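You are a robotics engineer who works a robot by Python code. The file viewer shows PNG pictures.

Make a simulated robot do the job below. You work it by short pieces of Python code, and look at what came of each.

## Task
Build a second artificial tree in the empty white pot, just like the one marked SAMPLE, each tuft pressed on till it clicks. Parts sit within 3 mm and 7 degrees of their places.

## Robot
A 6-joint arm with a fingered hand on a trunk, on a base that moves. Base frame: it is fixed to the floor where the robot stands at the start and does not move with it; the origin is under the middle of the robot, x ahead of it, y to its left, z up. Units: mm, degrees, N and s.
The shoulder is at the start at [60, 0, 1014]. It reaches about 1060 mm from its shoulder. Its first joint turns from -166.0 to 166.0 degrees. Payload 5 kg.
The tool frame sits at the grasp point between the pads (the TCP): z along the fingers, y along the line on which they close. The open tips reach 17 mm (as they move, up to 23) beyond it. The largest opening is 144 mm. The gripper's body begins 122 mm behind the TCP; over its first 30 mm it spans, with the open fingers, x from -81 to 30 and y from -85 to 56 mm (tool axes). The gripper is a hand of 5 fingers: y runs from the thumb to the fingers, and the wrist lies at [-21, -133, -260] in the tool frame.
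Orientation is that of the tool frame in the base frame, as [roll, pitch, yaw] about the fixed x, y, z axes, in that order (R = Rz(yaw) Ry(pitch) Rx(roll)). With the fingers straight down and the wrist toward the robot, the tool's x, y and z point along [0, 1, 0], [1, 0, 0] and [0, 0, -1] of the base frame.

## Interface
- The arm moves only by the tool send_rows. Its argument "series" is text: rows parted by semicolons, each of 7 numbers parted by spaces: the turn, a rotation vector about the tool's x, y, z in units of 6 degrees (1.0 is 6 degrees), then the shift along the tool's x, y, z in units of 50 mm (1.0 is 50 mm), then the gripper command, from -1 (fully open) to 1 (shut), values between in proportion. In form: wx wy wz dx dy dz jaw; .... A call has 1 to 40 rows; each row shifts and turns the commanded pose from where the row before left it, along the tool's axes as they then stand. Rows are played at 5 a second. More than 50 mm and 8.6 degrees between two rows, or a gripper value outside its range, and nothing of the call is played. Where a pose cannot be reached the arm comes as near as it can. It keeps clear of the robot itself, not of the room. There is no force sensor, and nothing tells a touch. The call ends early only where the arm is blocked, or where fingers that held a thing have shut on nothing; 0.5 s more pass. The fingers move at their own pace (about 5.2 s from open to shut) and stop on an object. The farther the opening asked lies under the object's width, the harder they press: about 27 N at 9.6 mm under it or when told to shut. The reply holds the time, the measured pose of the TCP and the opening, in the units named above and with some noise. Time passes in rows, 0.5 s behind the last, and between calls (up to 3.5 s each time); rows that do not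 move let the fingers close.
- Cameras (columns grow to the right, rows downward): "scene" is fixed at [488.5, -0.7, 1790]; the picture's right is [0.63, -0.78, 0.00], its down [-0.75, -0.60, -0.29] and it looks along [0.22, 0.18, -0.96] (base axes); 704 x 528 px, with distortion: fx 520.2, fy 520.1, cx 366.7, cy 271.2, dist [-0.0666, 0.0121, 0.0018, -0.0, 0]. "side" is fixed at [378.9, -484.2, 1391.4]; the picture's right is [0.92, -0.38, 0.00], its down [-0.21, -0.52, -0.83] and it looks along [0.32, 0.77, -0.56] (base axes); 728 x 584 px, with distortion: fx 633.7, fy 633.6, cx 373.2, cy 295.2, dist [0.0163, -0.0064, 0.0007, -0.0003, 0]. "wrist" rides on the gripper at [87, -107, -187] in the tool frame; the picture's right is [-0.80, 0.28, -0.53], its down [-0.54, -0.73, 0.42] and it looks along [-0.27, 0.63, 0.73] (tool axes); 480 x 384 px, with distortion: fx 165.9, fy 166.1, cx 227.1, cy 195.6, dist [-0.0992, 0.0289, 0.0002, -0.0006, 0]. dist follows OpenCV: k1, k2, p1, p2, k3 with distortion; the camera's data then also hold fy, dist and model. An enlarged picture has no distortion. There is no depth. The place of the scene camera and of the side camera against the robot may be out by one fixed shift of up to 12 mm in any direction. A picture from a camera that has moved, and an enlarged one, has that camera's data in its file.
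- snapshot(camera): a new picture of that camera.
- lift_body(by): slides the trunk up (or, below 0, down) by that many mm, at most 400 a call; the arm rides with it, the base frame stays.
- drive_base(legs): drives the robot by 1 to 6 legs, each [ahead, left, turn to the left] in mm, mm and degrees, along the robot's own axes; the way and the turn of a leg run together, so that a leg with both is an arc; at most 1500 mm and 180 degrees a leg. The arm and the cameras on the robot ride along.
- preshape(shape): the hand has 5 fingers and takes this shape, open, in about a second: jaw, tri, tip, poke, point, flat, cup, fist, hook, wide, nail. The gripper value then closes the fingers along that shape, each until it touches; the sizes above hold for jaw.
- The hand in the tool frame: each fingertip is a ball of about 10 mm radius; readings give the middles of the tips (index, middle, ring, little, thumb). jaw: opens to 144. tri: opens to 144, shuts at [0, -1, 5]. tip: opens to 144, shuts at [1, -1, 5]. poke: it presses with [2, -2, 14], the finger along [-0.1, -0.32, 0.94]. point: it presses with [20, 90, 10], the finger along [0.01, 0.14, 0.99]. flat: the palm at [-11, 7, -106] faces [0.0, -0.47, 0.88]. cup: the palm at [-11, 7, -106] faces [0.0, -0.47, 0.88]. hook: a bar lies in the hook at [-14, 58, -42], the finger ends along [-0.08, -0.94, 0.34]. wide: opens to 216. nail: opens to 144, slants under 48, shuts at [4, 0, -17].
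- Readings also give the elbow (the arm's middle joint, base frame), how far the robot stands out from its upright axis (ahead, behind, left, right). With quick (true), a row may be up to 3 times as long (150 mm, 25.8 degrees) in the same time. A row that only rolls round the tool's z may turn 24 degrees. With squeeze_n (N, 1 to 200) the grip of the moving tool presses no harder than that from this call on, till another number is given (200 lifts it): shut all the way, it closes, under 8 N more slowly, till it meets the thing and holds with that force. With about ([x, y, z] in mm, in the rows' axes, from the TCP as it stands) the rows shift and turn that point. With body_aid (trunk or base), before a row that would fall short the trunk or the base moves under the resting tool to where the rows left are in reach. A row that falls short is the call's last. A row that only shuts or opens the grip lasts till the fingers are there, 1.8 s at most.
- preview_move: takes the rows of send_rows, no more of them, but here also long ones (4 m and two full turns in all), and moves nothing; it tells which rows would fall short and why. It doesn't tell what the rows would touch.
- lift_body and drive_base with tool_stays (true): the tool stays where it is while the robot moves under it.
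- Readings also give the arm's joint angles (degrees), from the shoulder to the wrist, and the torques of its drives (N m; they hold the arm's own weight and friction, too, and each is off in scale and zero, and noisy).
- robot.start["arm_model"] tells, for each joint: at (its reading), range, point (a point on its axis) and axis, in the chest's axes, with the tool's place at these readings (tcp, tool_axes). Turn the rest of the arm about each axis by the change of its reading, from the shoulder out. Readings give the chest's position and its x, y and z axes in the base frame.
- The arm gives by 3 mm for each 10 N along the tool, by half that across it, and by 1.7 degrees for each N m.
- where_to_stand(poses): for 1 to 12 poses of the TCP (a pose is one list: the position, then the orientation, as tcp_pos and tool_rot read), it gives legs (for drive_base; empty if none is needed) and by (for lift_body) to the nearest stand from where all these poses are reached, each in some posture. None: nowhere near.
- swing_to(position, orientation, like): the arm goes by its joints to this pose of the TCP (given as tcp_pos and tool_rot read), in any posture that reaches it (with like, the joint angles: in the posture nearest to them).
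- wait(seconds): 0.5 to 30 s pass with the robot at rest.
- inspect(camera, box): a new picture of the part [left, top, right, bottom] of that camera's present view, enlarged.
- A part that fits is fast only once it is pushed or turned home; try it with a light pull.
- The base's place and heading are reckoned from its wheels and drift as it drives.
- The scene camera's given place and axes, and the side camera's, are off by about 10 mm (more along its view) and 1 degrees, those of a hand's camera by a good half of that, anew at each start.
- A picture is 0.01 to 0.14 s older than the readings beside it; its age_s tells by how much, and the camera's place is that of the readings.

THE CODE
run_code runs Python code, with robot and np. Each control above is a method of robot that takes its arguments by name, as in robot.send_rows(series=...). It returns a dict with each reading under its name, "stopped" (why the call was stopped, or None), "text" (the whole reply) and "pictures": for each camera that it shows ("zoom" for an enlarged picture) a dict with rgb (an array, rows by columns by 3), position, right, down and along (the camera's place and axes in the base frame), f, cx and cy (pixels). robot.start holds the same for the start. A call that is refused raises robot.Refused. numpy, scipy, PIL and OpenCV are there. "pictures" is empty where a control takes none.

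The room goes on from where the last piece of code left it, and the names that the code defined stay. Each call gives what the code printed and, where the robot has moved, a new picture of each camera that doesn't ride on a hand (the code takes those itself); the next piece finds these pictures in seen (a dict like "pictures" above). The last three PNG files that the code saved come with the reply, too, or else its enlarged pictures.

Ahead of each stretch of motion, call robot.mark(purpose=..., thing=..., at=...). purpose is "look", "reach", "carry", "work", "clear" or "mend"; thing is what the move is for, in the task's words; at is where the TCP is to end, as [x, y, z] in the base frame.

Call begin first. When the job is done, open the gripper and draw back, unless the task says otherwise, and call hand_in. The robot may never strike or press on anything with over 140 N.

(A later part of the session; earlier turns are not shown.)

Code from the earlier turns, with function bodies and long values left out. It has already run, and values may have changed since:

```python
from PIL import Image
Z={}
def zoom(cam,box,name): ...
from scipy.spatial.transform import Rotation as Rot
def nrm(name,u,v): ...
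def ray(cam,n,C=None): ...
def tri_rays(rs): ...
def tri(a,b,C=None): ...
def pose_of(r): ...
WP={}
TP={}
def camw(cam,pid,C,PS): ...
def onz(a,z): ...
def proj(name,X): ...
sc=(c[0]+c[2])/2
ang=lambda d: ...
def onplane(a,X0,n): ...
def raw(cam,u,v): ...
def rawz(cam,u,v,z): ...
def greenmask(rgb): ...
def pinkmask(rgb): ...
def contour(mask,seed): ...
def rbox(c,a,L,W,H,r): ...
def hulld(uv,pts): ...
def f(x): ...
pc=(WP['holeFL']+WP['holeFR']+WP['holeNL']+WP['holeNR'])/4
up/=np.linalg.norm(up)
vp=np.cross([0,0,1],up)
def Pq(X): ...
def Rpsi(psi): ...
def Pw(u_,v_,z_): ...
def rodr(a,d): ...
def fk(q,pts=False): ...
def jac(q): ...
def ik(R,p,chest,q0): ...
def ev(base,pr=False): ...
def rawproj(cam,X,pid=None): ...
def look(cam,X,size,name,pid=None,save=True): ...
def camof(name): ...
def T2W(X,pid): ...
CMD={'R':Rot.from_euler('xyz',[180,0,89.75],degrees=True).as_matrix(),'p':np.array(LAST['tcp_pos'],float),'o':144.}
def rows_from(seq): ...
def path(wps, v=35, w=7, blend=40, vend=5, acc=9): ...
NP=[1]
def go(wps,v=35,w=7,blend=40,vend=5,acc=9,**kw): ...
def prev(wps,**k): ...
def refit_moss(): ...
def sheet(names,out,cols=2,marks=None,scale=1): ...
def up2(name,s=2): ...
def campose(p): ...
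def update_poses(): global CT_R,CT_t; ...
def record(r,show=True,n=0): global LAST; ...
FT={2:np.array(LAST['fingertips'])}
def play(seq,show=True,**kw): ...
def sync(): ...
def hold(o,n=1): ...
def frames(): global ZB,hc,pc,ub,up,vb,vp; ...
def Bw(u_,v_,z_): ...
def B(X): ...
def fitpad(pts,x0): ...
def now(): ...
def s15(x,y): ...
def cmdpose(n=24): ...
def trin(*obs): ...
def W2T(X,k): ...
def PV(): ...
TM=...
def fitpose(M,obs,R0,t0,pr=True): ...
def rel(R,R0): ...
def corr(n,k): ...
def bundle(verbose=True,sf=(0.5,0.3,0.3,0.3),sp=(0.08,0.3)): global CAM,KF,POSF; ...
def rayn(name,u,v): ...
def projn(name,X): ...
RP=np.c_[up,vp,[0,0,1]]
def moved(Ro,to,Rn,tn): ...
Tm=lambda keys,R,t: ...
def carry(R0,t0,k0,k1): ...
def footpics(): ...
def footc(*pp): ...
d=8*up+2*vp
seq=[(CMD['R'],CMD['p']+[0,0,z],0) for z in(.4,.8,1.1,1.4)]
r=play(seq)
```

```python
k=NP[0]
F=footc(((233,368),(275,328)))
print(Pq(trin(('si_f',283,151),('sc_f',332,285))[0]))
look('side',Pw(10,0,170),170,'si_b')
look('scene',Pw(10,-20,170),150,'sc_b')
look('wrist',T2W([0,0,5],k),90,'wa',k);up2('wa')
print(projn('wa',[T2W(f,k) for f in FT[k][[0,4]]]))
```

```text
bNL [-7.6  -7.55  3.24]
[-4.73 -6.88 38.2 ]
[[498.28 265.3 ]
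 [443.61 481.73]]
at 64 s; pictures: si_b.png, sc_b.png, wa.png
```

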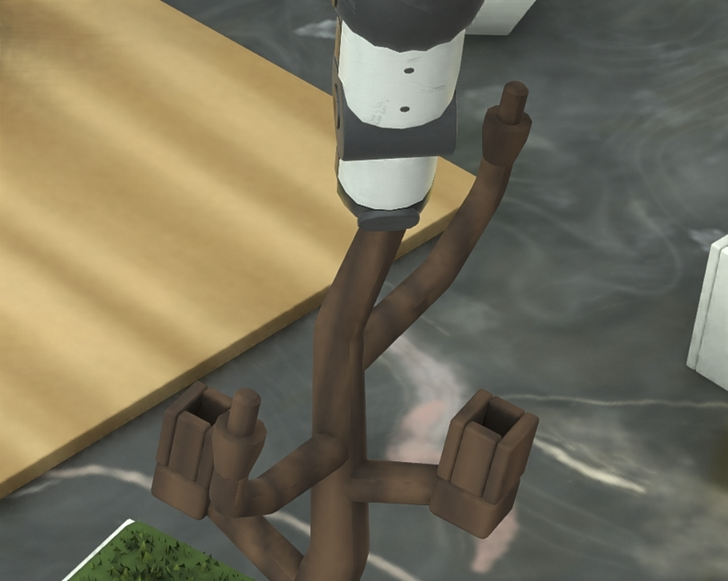

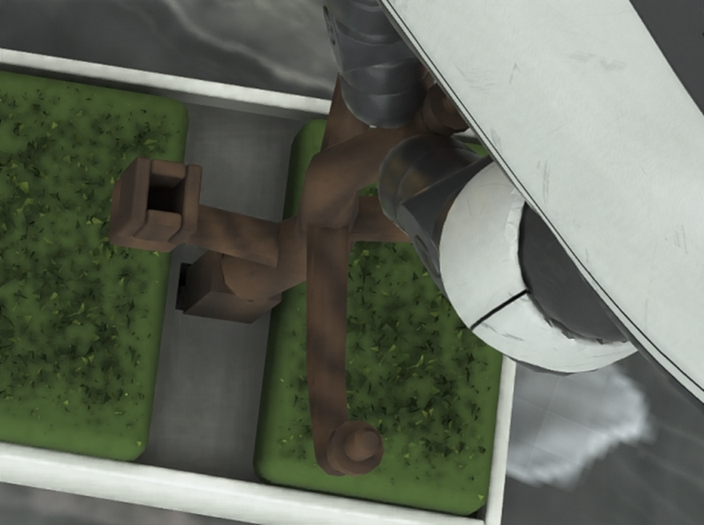

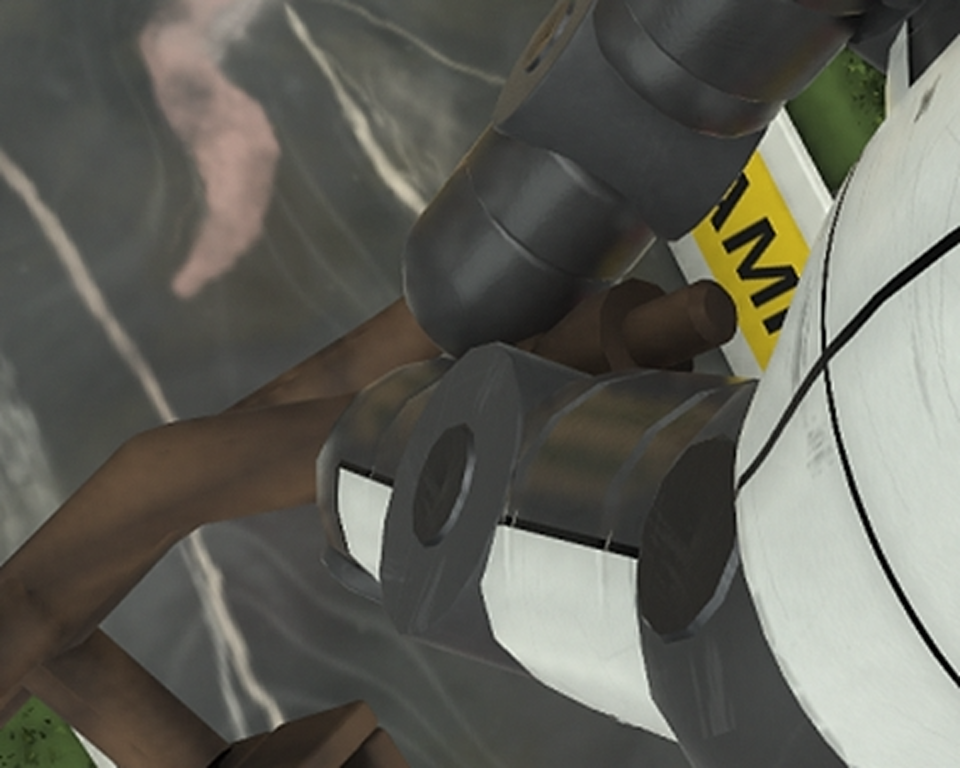

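```python
obs=[('bNL','si_f',233,368),('bNL','sc_f',275,328),('tNL','si_f',283,151),('tNL','sc_f',332,285),('tNR','si_f',424,233),('tFR','si_f',479,173),('bNR','sc_f',410,349),
('front','si_b',247,396),('front','sc_b',369,441),('back','si_b',516,88),('sockR','si_b',499,413),('sockL','sc_f',234,104)]
Rt,tt=fitpose(TM,obs,RP,Pw(0,0,0));print(Pq(tt),rel(Rt,RP))
g=Rt@[0,0,213]+tt;print('stem at grip',Pq(g),W2T(g,k),'top',W2T(Rt@[0,0,242]+tt,k),projn('wa',Rt@[0,0,242]+tt))
```

```text
res [('bNL', 'si_f', 0.55), ('bNL', 'sc_f', 0.28), ('tNL', 'si_f', 0.18), ('tNL', 'sc_f', 0.22), ('tNR', 'si_f', 0.23), ('tFR', 'si_f', 0.17), ('bNR', 'sc_f', 0.33), ('front', 'si_b', 0.28), ('front', 'sc_b', 0.31), ('back', 'si_b', 1.21), ('sockR', 'si_b', 1.11), ('sockL', 'sc_f', 1.39)]
[ 1.04 -1.53 -0.2 ] [-1.6   4.34  2.05]
stem at grip [ 17.06   4.68 212.11] [-2.63 -0.86  5.05] top [ -4.92   0.57 -23.83] [[700.01 313.99]]
at 64 s; pictures: none, as the robot has not moved
```

```python
robot.mark(purpose='work',thing='trunk into the pot',at=list(Pw(0,0,182)))
d=-16.5*up-4.7*vp;R0=CMD['R']
seq=[(Rot.from_euler('z',-1.5*f,degrees=True).as_matrix()@R0,CMD['p']+d*f+[0,0,z],0) for f,z in((0,-1.8),(.2,-2.4),(.5,-2.8),(.8,-3.2),(1,-4))]
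r=play(seq);print(r['fingertips'])
footpics()
```

```text
pose 33 rows 5 tcp [ 697.36    2.65 1013.84] err [-0.23  0.96 -1.08] rot err [ 0.08 -0.04 -0.15] open 4.7 tq [-0.78, -23.39, 0.54, -13.99, 2.68, 1.33, -0.07]
[[2.0, 10.2, 5.4], [-12.3, -3.0, -83.5], [-36.8, -6.0, -94.9], [-52.3, -8.6, -101.0], [0.9, -12.1, 3.6]]
[348.11 378.2  431.83 307.59 441.31 508.68]
at 65 s; pictures: scene, side, si_f.png, sc_f.png, wf.png
```

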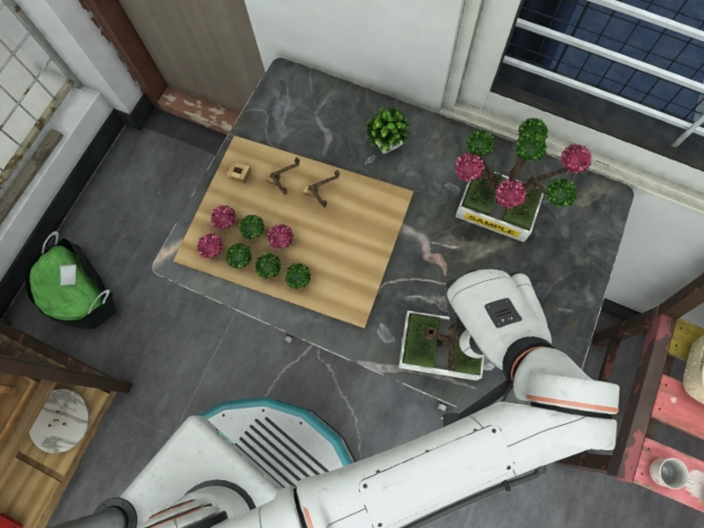

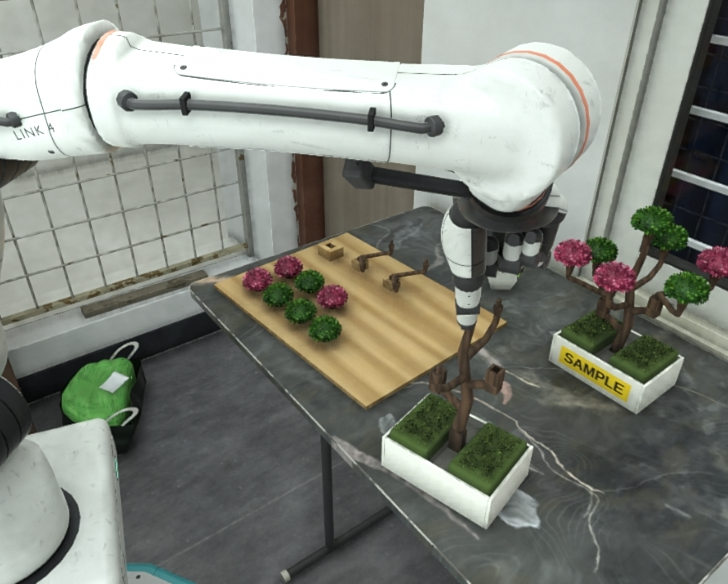

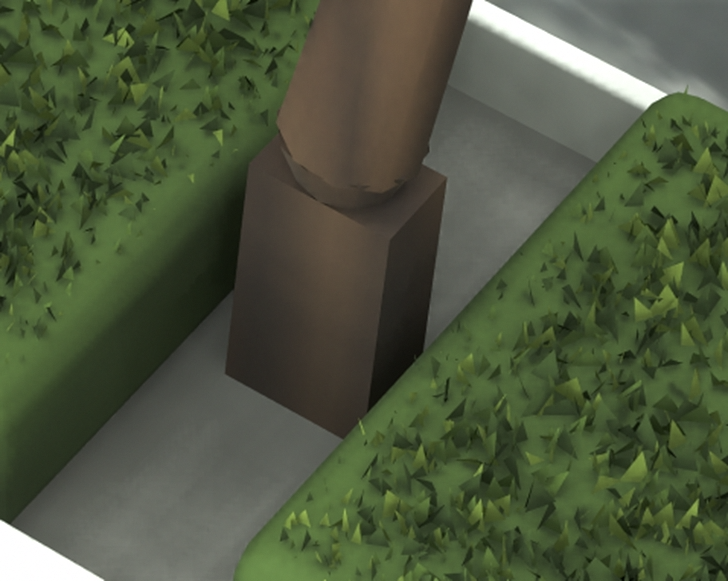

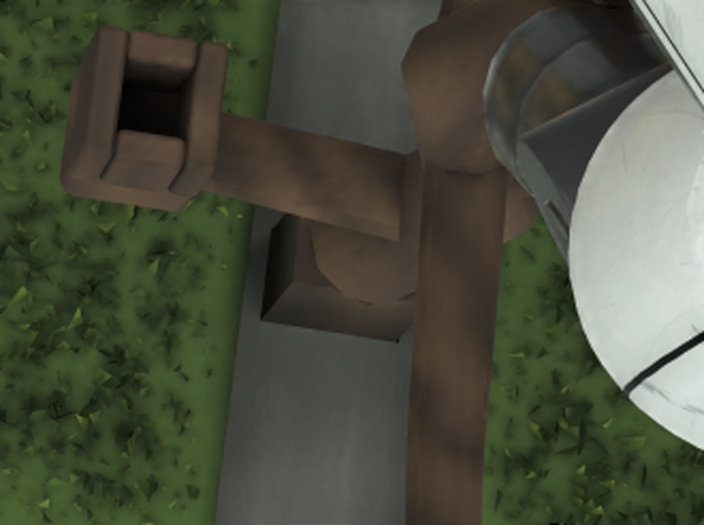

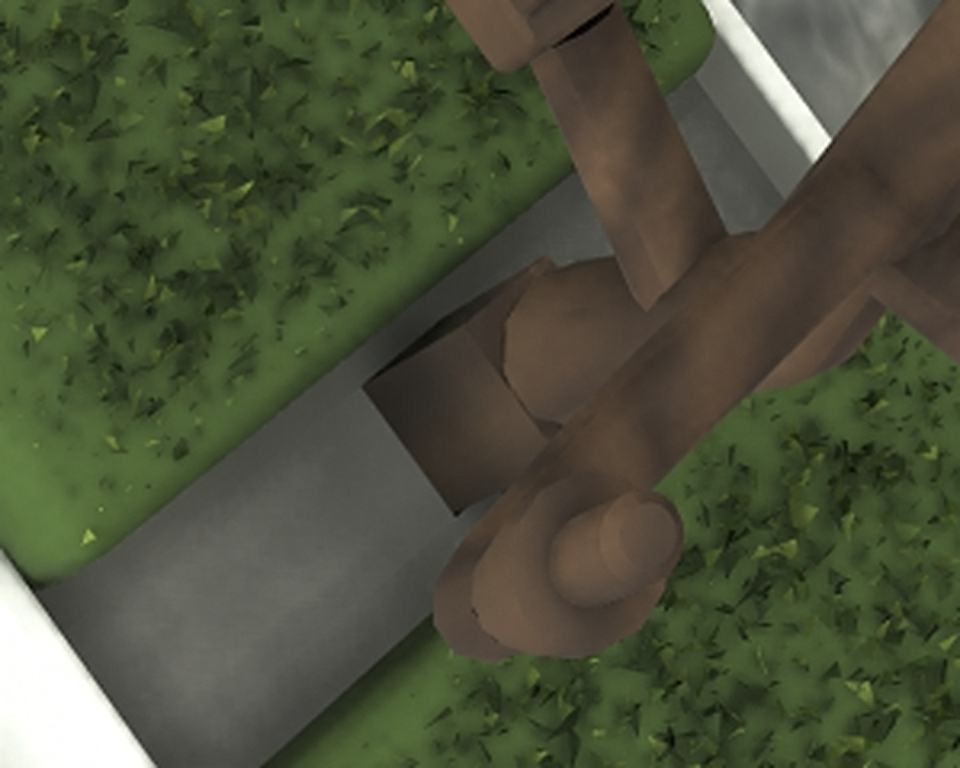

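```python
print(Pq(trin(('si_f',250,162),('sc_f',296,283))[0]))
r=go([(CMD['p']+[0,0,-31],None,None)],v=8,vend=4,acc=3);print(r['fingertips'])
footpics()
```

```text
[-8.8  -6.55 33.7 ]
pose 34 rows 5 tcp [697.54   1.57 984.48] err [-0.05 -0.12  0.57] rot err [ 0.15  0.01 -0.06] open 0.0 tq [-0.74, -22.88, 0.28, -13.25, 2.45, 0.27, -0.19]
[[2.8, 8.4, 5.4], [-13.4, -5.0, -75.5], [-35.5, -10.1, -86.5], [-50.7, -10.3, -95.6], [1.7, -7.0, 4.9]]
[350.41 379.36 432.45 310.1  444.2  510.39]
at 67 s; pictures: scene, side, si_f.png, sc_f.png, wf.png
```

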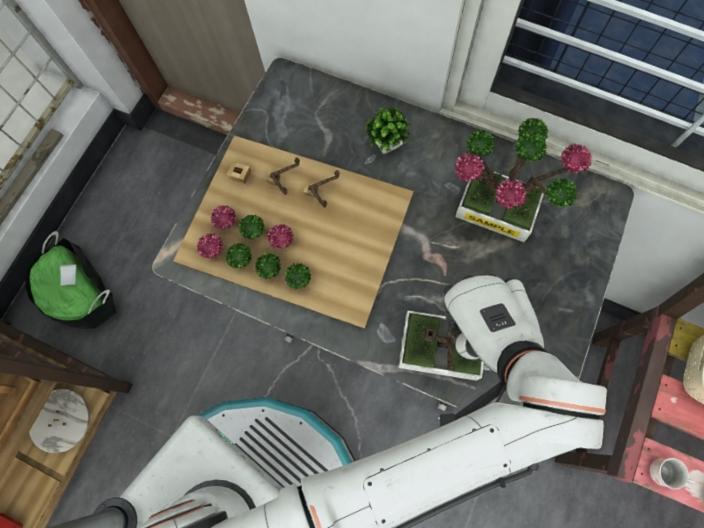

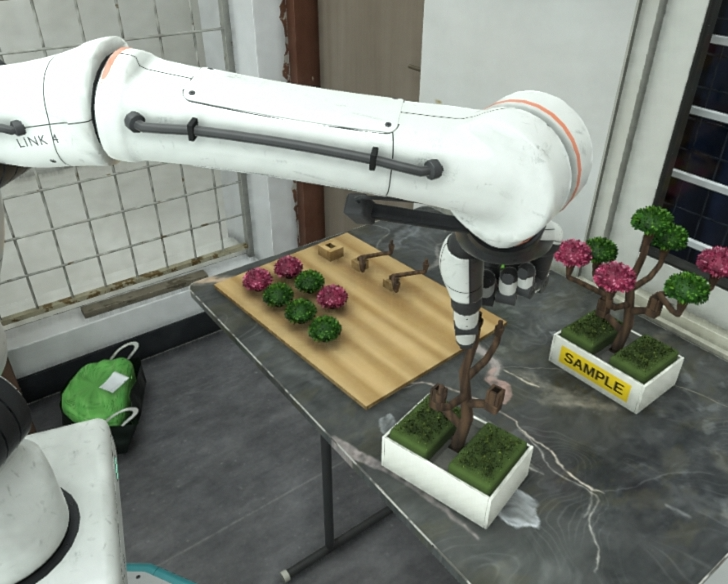

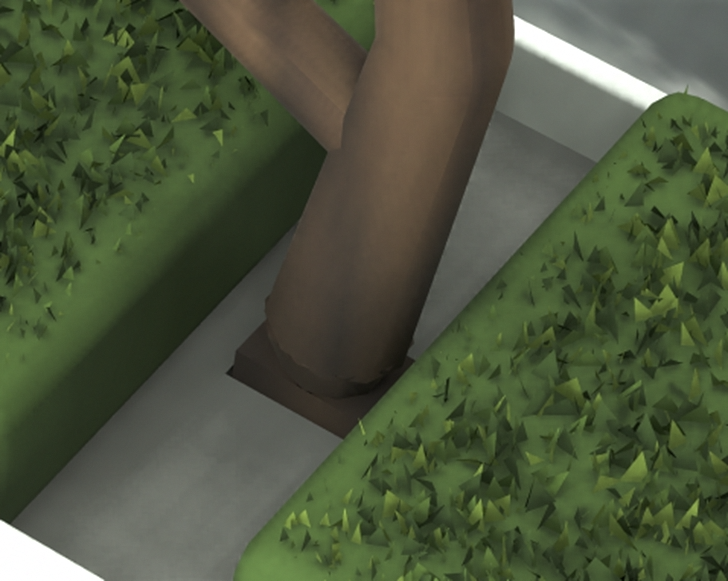

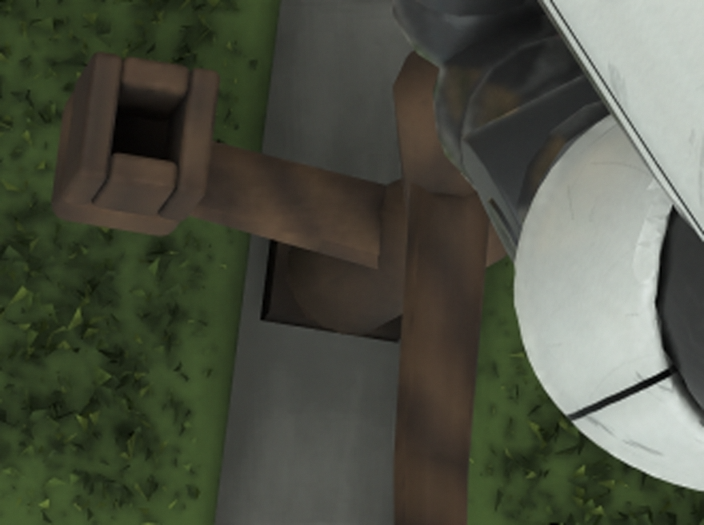

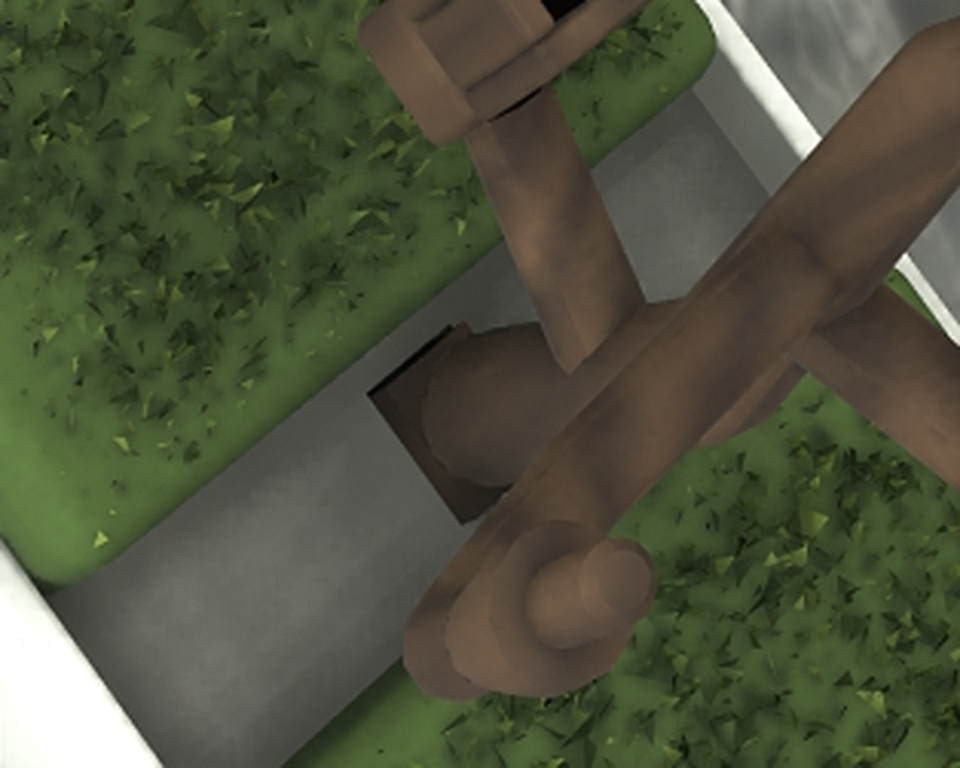

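```python
k=NP[0]
look('side',Pw(0,0,140),170,'si_b')
look('wrist',T2W([0,0,15],k),120,'wa',k);up2('wa')
scs=np.r_[sc[:2],pc[2]]
look('side',scs+[0,0,10],80,'si_sfoot')
print(projn('wa',[Pw(0,0,208),Pw(0,0,180)]),W2T(Pw(0,0,180),k))
o,d=rayn('si_f',235,351);X=o+d*((Pw(0,-5.9,0)-o)@vp)/(d@vp);print(Pq(X))
```

```text
[[687.19 270.12]
 [550.47 347.92]] [-1.92  1.14  3.34]
[-8.55 -5.9   3.93]
at 67 s; pictures: si_b.png, wa.png, si_sfoot.png
```

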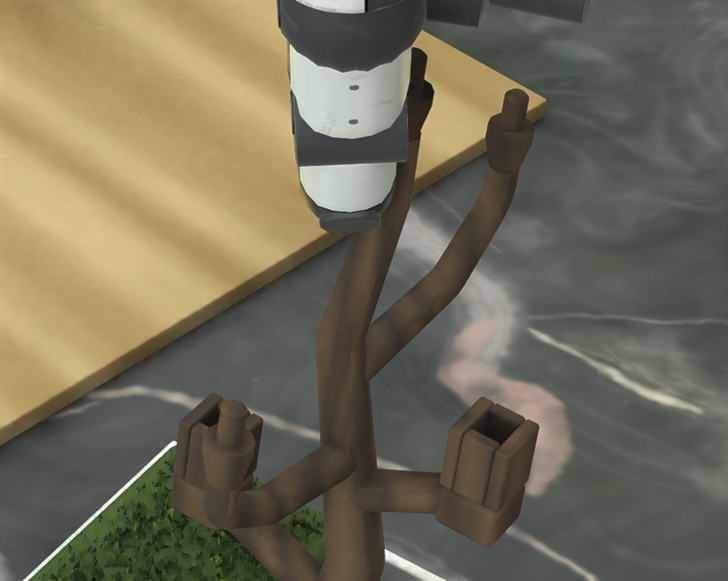

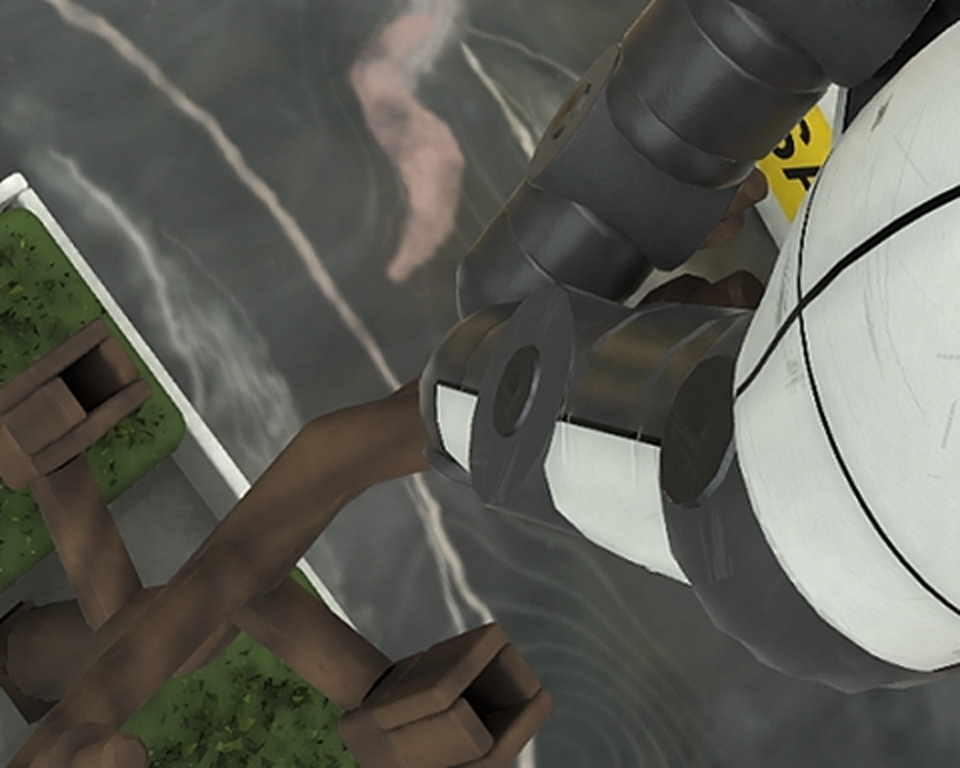

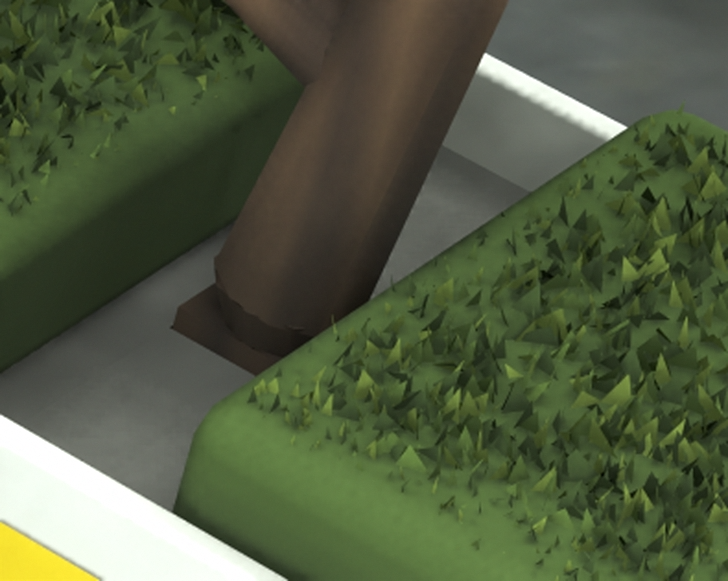

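```python
robot.mark(purpose='mend',thing='trunk',at=list(Pw(0,0,183)))
r=play([(CMD['R'],CMD['p']+CMD['R']@[-3.5,1,0],24)]*2);print(r['fingertips'])
k=NP[0]
look('side',Pw(0,0,140),170,'si_b')
look('scene',Pw(0,-20,150),150,'sc_b')
look('wrist',T2W([0,0,15],k),120,'wa',k);up2('wa')
print(projn('wa',[Pw(0,0,208),Pw(0,0,180)]),projn('sc_b',[Pw(0,0,208)]),W2T(Pw(0,0,180),k),projn('wa',[T2W(f,k) for f in FT[k][[0,4]]]))
```

```text
pose 35 rows 2 tcp [701.73   0.5  982.61] err [ 0.69 -0.04 -1.37] rot err [ 0.18  0.01 -0.17] open 25.0 tq [-1.14, -24.39, 0.14, -13.16, 2.67, 1.19, -0.02]
[[0.3, 23.1, 5.5], [-11.8, -5.2, -69.7], [-34.0, -10.5, -78.9], [-52.6, -12.5, -91.5], [-0.2, -23.0, 3.8]]
[[666.75 257.33]
 [529.75 337.37]] [[403.8  124.62]] [ 2.15 -0.23  1.38] [[574.34 200.12]
 [479.16 521.25]]
at 68 s; pictures: scene, side, si_b.png, sc_b.png, wa.png
```

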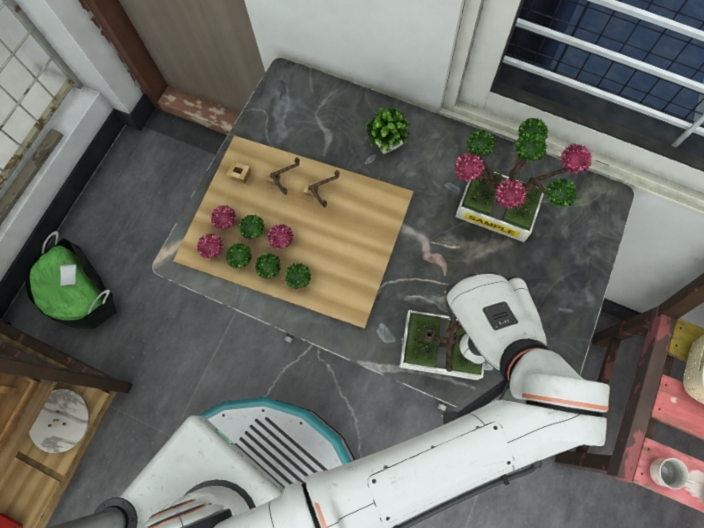

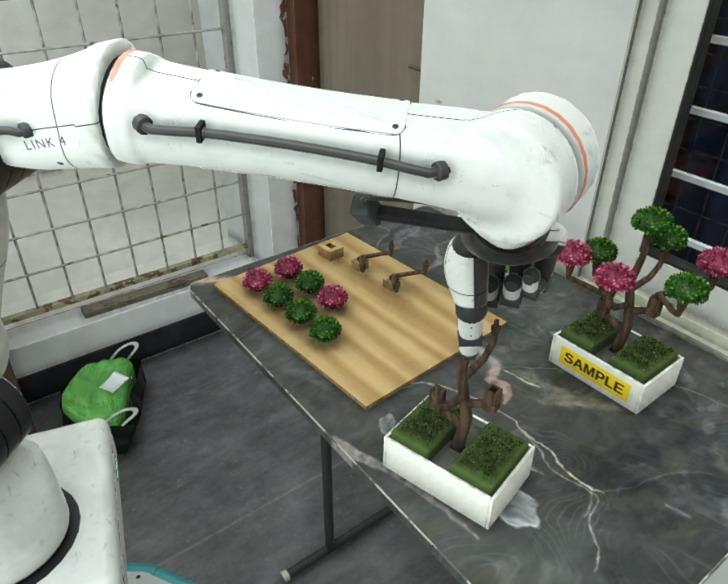

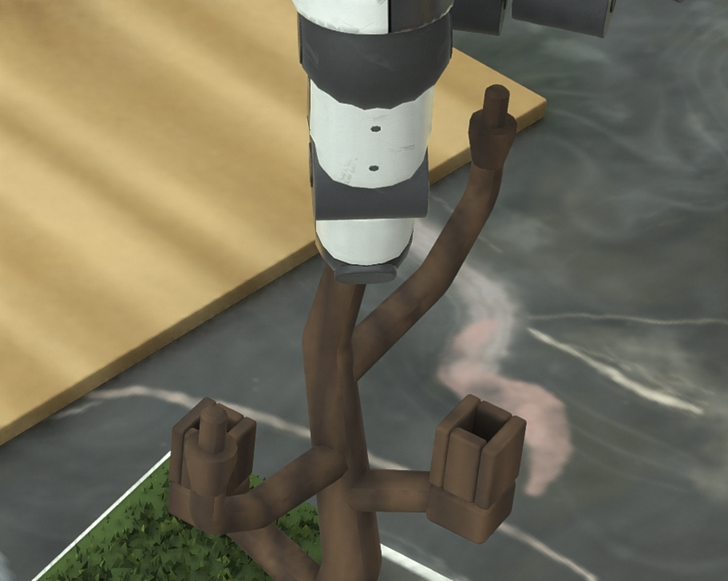

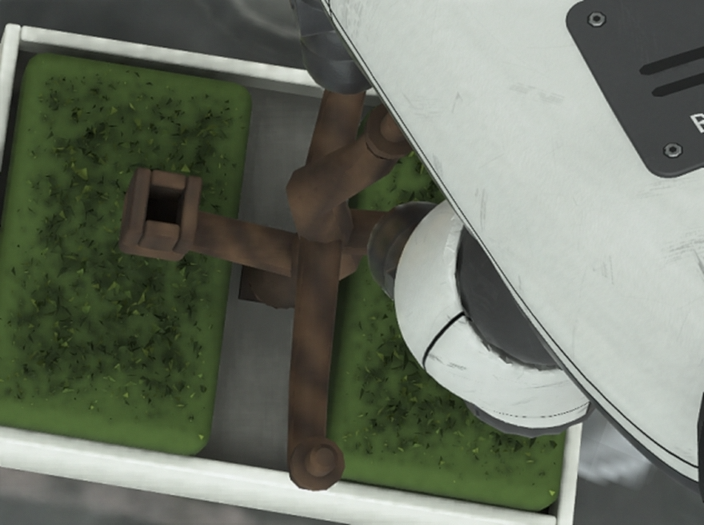

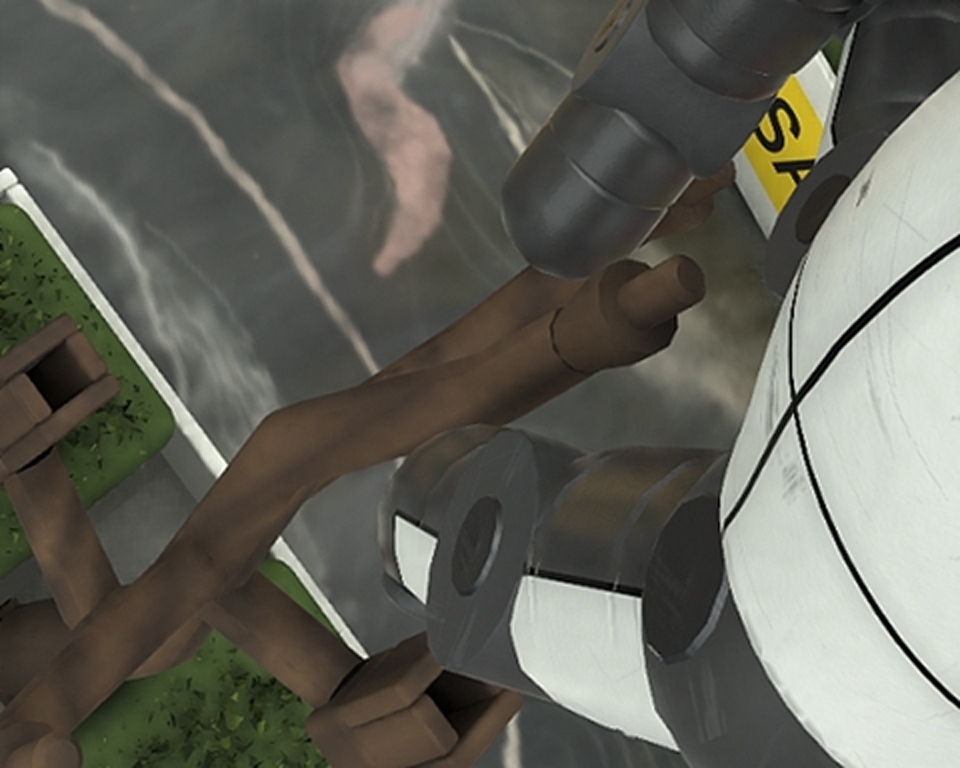

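```python
obs=[('front','si_b',215,410),('front','sc_b',321.5,461),('back','si_b',497,91),('sockR','si_b',486,419),('sockL','sc_b',167,205),('tNL','sc_b',241,297)]
Rt,tt=fitpose(TM,obs,RP,Pw(0,0,-34));print(Pq(tt),rel(Rt,RP))
g=Rt@[0,0,213]+tt;print('stem at grip',Pq(g),W2T(g,k),'top',W2T(Rt@[0,0,242]+tt,k),projn('wa',Rt@[0,0,242]+tt))
print(projn('sc_b',[T2W(TP[s_],k) for s_ in('s1','s2')]))
o,d=rayn('wa',688,275);X=o+d*((pc[2]+208-o[2])/d[2]);print('top by wrist',W2T(X,k))
look('side',Pw(0,0,0),210,'si_a');look('scene',Pw(0,0,0),210,'sc_a')
print(projn('si_a',[WP['potFL'],WP['potFR']]),projn('sc_a',[WP['potFL'],Pw(-77.5,-52.7,11.4),Pw(77.5,-52.7,11.4)]))
```

```text
res [('front', 'si_b', 0.21), ('front', 'sc_b', 1.18), ('back', 'si_b', 0.83), ('sockR', 'si_b', 0.99), ('sockL', 'sc_b', 0.24), ('tNL', 'sc_b', 0.29)]
[  2.51   0.69 -34.47] [-0.29 -0.75  0.09]
stem at grip [ -0.26   1.77 178.51] [1.6  1.38 2.98] top [  1.93   3.54 -25.94] [[669.52 245.66]]
[[680.24 152.38]
 [603.27  20.68]]
top by wrist [ -1.01   1.08 -26.6 ]
[[236.25  50.74]
 [684.38 281.44]] [[122.54  48.7 ]
 [ 72.77 392.26]
 [596.07 478.32]]
at 68 s; pictures: si_a.png, sc_a.png
```

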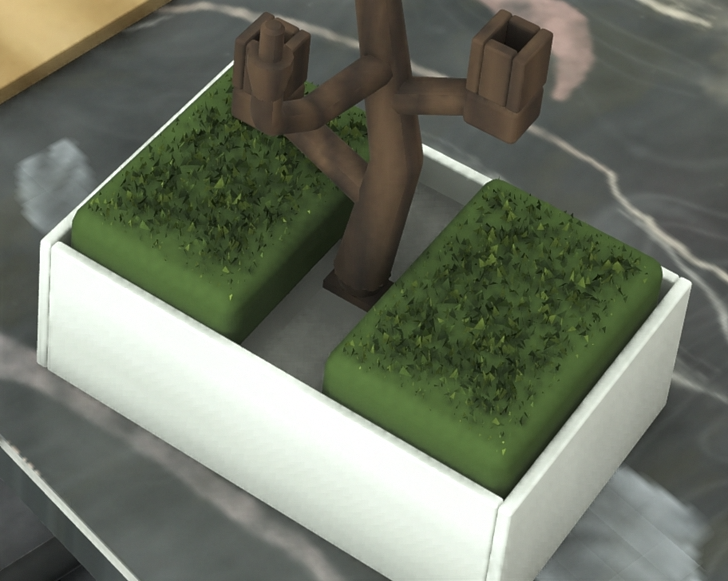

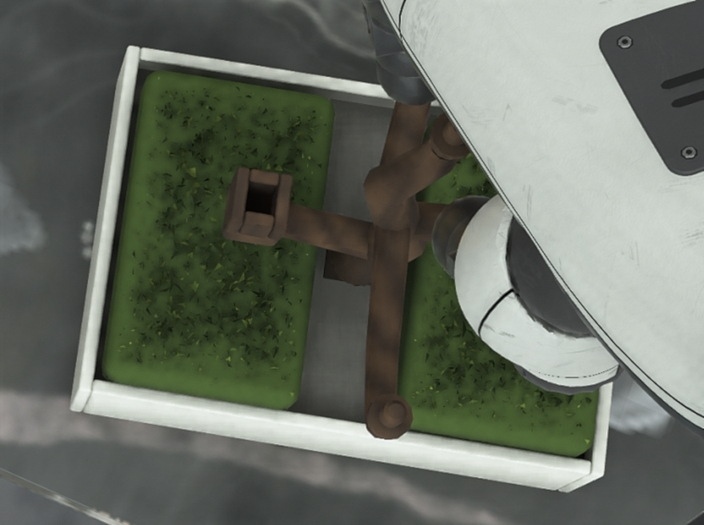

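```python
def foot_h(name='si_f'):
    look('side',Pw(2,0,15),80,name)
robot.mark(purpose='work',thing='press the trunk home',at=list(Pw(2,1,178)))
p=CMD['p']+CMD['R']@[-2.3,-0.3,0]
r=play([(CMD['R'],p,18),(CMD['R'],p,0)],squeeze_n=22);print(r['fingertips'])
k=NP[0];look('wrist',T2W([0,0,15],k),120,'wa',k);up2('wa')
foot_h('si_f0')
r=play([(CMD['R'],p+[0,0,-z],0) for z in(3,6,9,11)]);print(r['fingertips'])
foot_h()
k=NP[0];look('wrist',T2W([0,0,15],k),120,'wb',k);up2('wb')
sheet(['si_f0','si_f'],'sheet')
Image.fromarray(Z['wa']['rgb']).save('wa.png');Image.fromarray(Z['wb']['rgb']).save('wb.png')
```

```text
pose 36 rows 2 tcp [701.39  -0.34 982.59] err [-1.38  0.67 -1.37] rot err [ 0.16  0.02 -0.25] open 5.4 tq [-1.23, -24.45, 0.31, -13.19, 2.69, 1.3, 0.0]
[[5.2, 12.8, 5.7], [-11.5, -6.1, -77.6], [-34.9, -10.0, -86.9], [-51.6, -10.3, -94.9], [1.9, -11.9, 4.6]]
pose 37 rows 4 tcp [701.3    0.35 981.39] err [-1.47  1.36  8.43] rot err [ 0.41 -0.47 -0.24] open 5.3 tq [-1.72, -16.07, 0.67, -6.81, 0.1, 0.01, -0.17]
[[4.9, 13.2, 6.6], [-12.3, -2.6, -82.9], [-36.7, -6.2, -94.0], [-53.8, -8.0, -99.7], [0.8, -10.7, 4.2]]
at 71 s; pictures: scene, side, sheet.png, wa.png, wb.png
```

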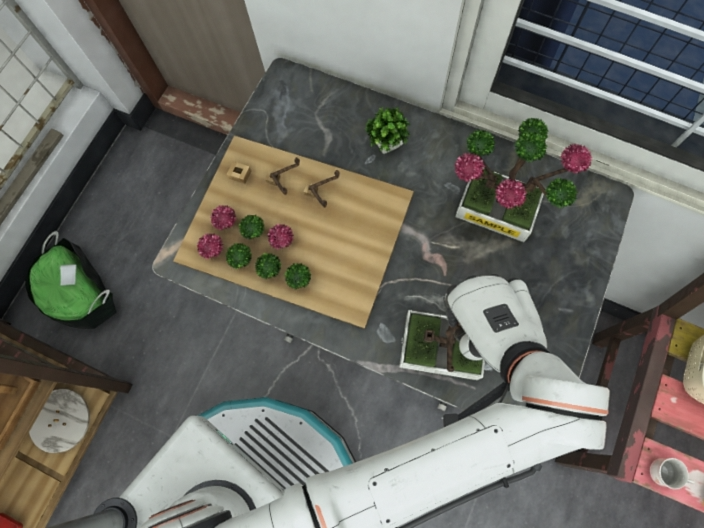

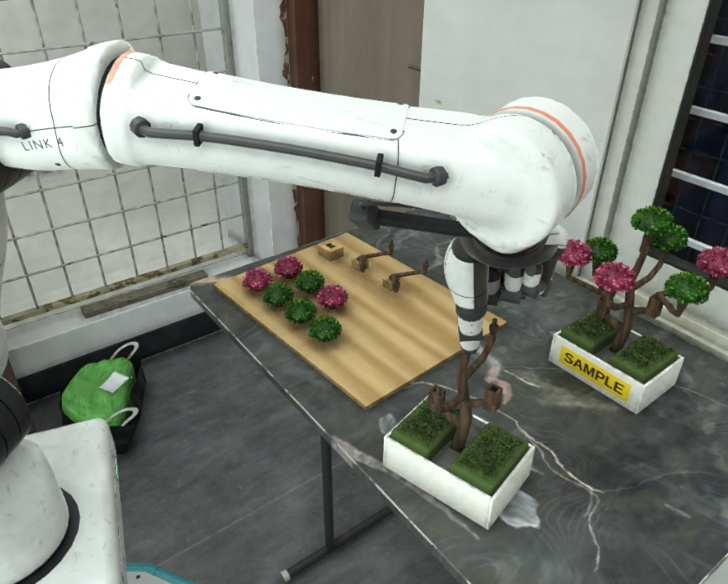

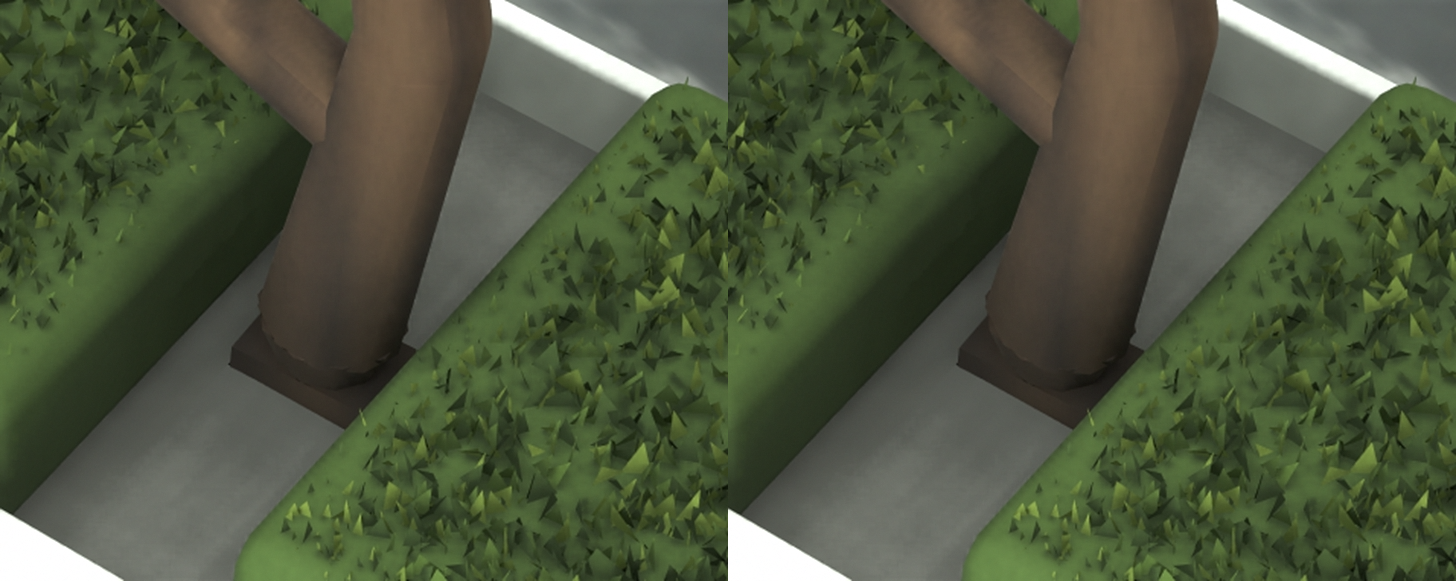

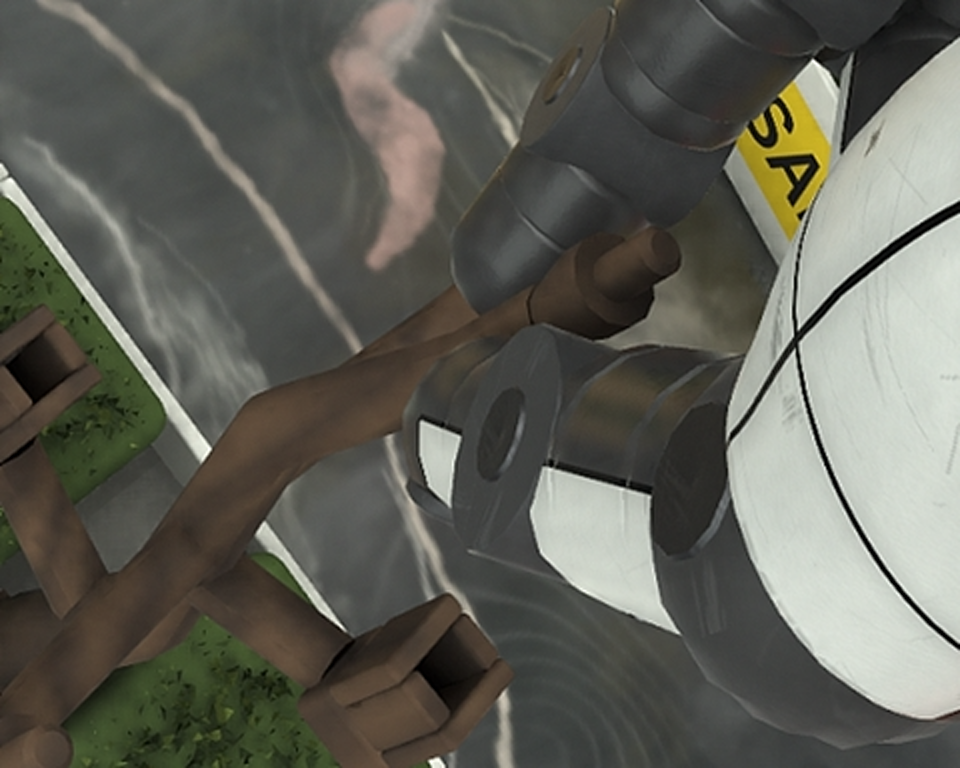

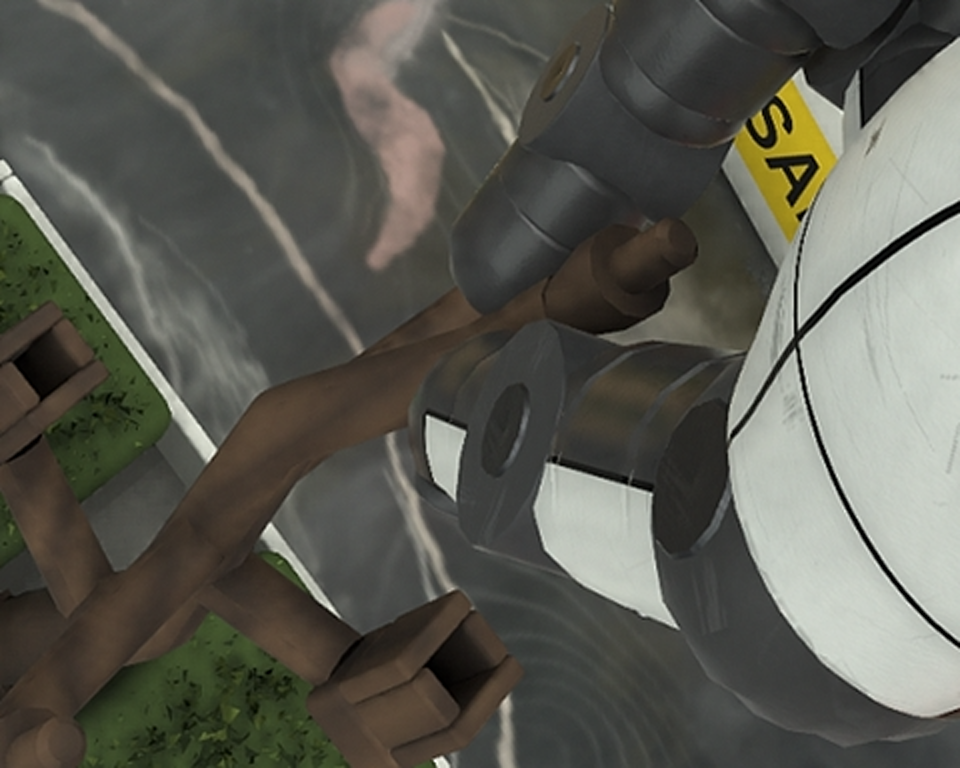

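```python
def gain(n,g=0.55):
    a=(255*(Z[n]['rgb']/255.)**g).astype(np.uint8);Image.fromarray(a).save(n+'.png')
c=[rayn('si_spot',*p) for p in [(45,109),(498,375),(698,227)]];c=[o+d*((WP['potFL'][2]-o[2])/d[2]) for o,d in c]
sc=(c[0]+c[2])/2;sc[2]=pc[2];u=c[1]-c[0];u/=np.linalg.norm(u);v=np.cross([0,0,1],u)
look('side',Pw(0,-3,3),36,'si_f');gain('si_f')
look('side',sc-2*u-3*v+[0,0,3],36,'si_sfoot');gain('si_sfoot')
print(projn('si_f',[Pw(-7,-5.3,0),Pw(-7,-5.3,2),Pw(-6.75,-5.05,2)]),projn('si_sfoot',[sc-9.2*u-6.2*v,sc-9.2*u-6.2*v+[0,0,2],sc-8.95*u-5.95*v+[0,0,2]]))
```

```text
[[239.32 282.21]
 [241.27 264.67]
 [245.6  264.33]] [[231.7  283.32]
 [236.13 267.13]
 [239.86 267.42]]
at 71 s; pictures: si_f.png, si_sfoot.png
```

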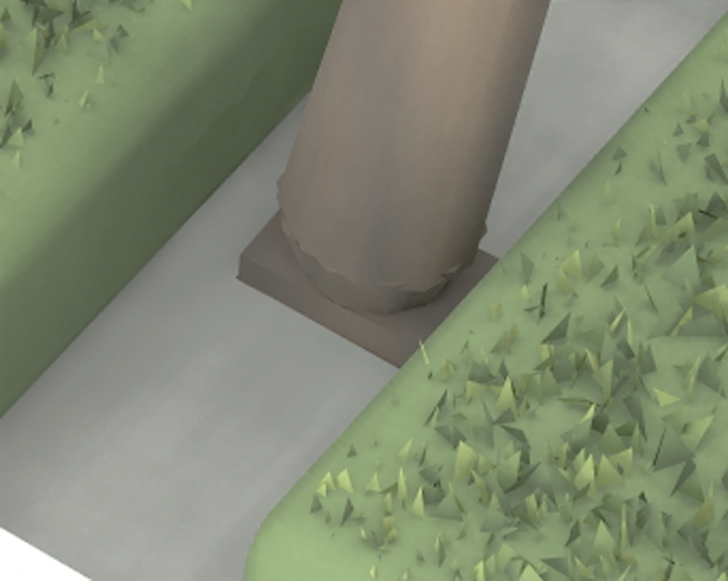

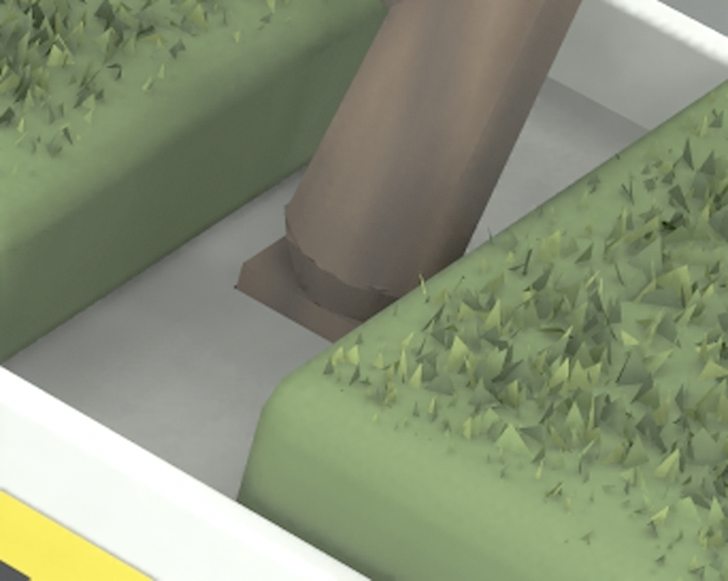

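```python
robot.mark(purpose='work',thing='light pull on the trunk',at=list(Pw(2,1,183)))
p0=CMD['p'].copy()
r=play([(CMD['R'],p0+[0,0,z],0) for z in(5,9,11.5,12.5)]);print(r['fingertips'])
look('side',Pw(0,-3,3),36,'si_f');gain('si_f')
k=NP[0];look('wrist',T2W([0,0,15],k),120,'wb',k);up2('wb')
```

```text
pose 38 rows 4 tcp [701.05  -0.56 984.25] err [-1.72  0.45 -1.21] rot err [ 0.15  0.02 -0.12] open 5.2 tq [-1.06, -24.19, 0.33, -14.08, 2.59, 1.45, 0.02]
[[2.7, 13.1, 6.4], [-11.6, -2.9, -83.8], [-36.7, -6.2, -94.0], [-53.8, -8.0, -99.7], [1.5, -11.8, 4.2]]
at 72 s; pictures: scene, side, si_f.png, wb.png
```

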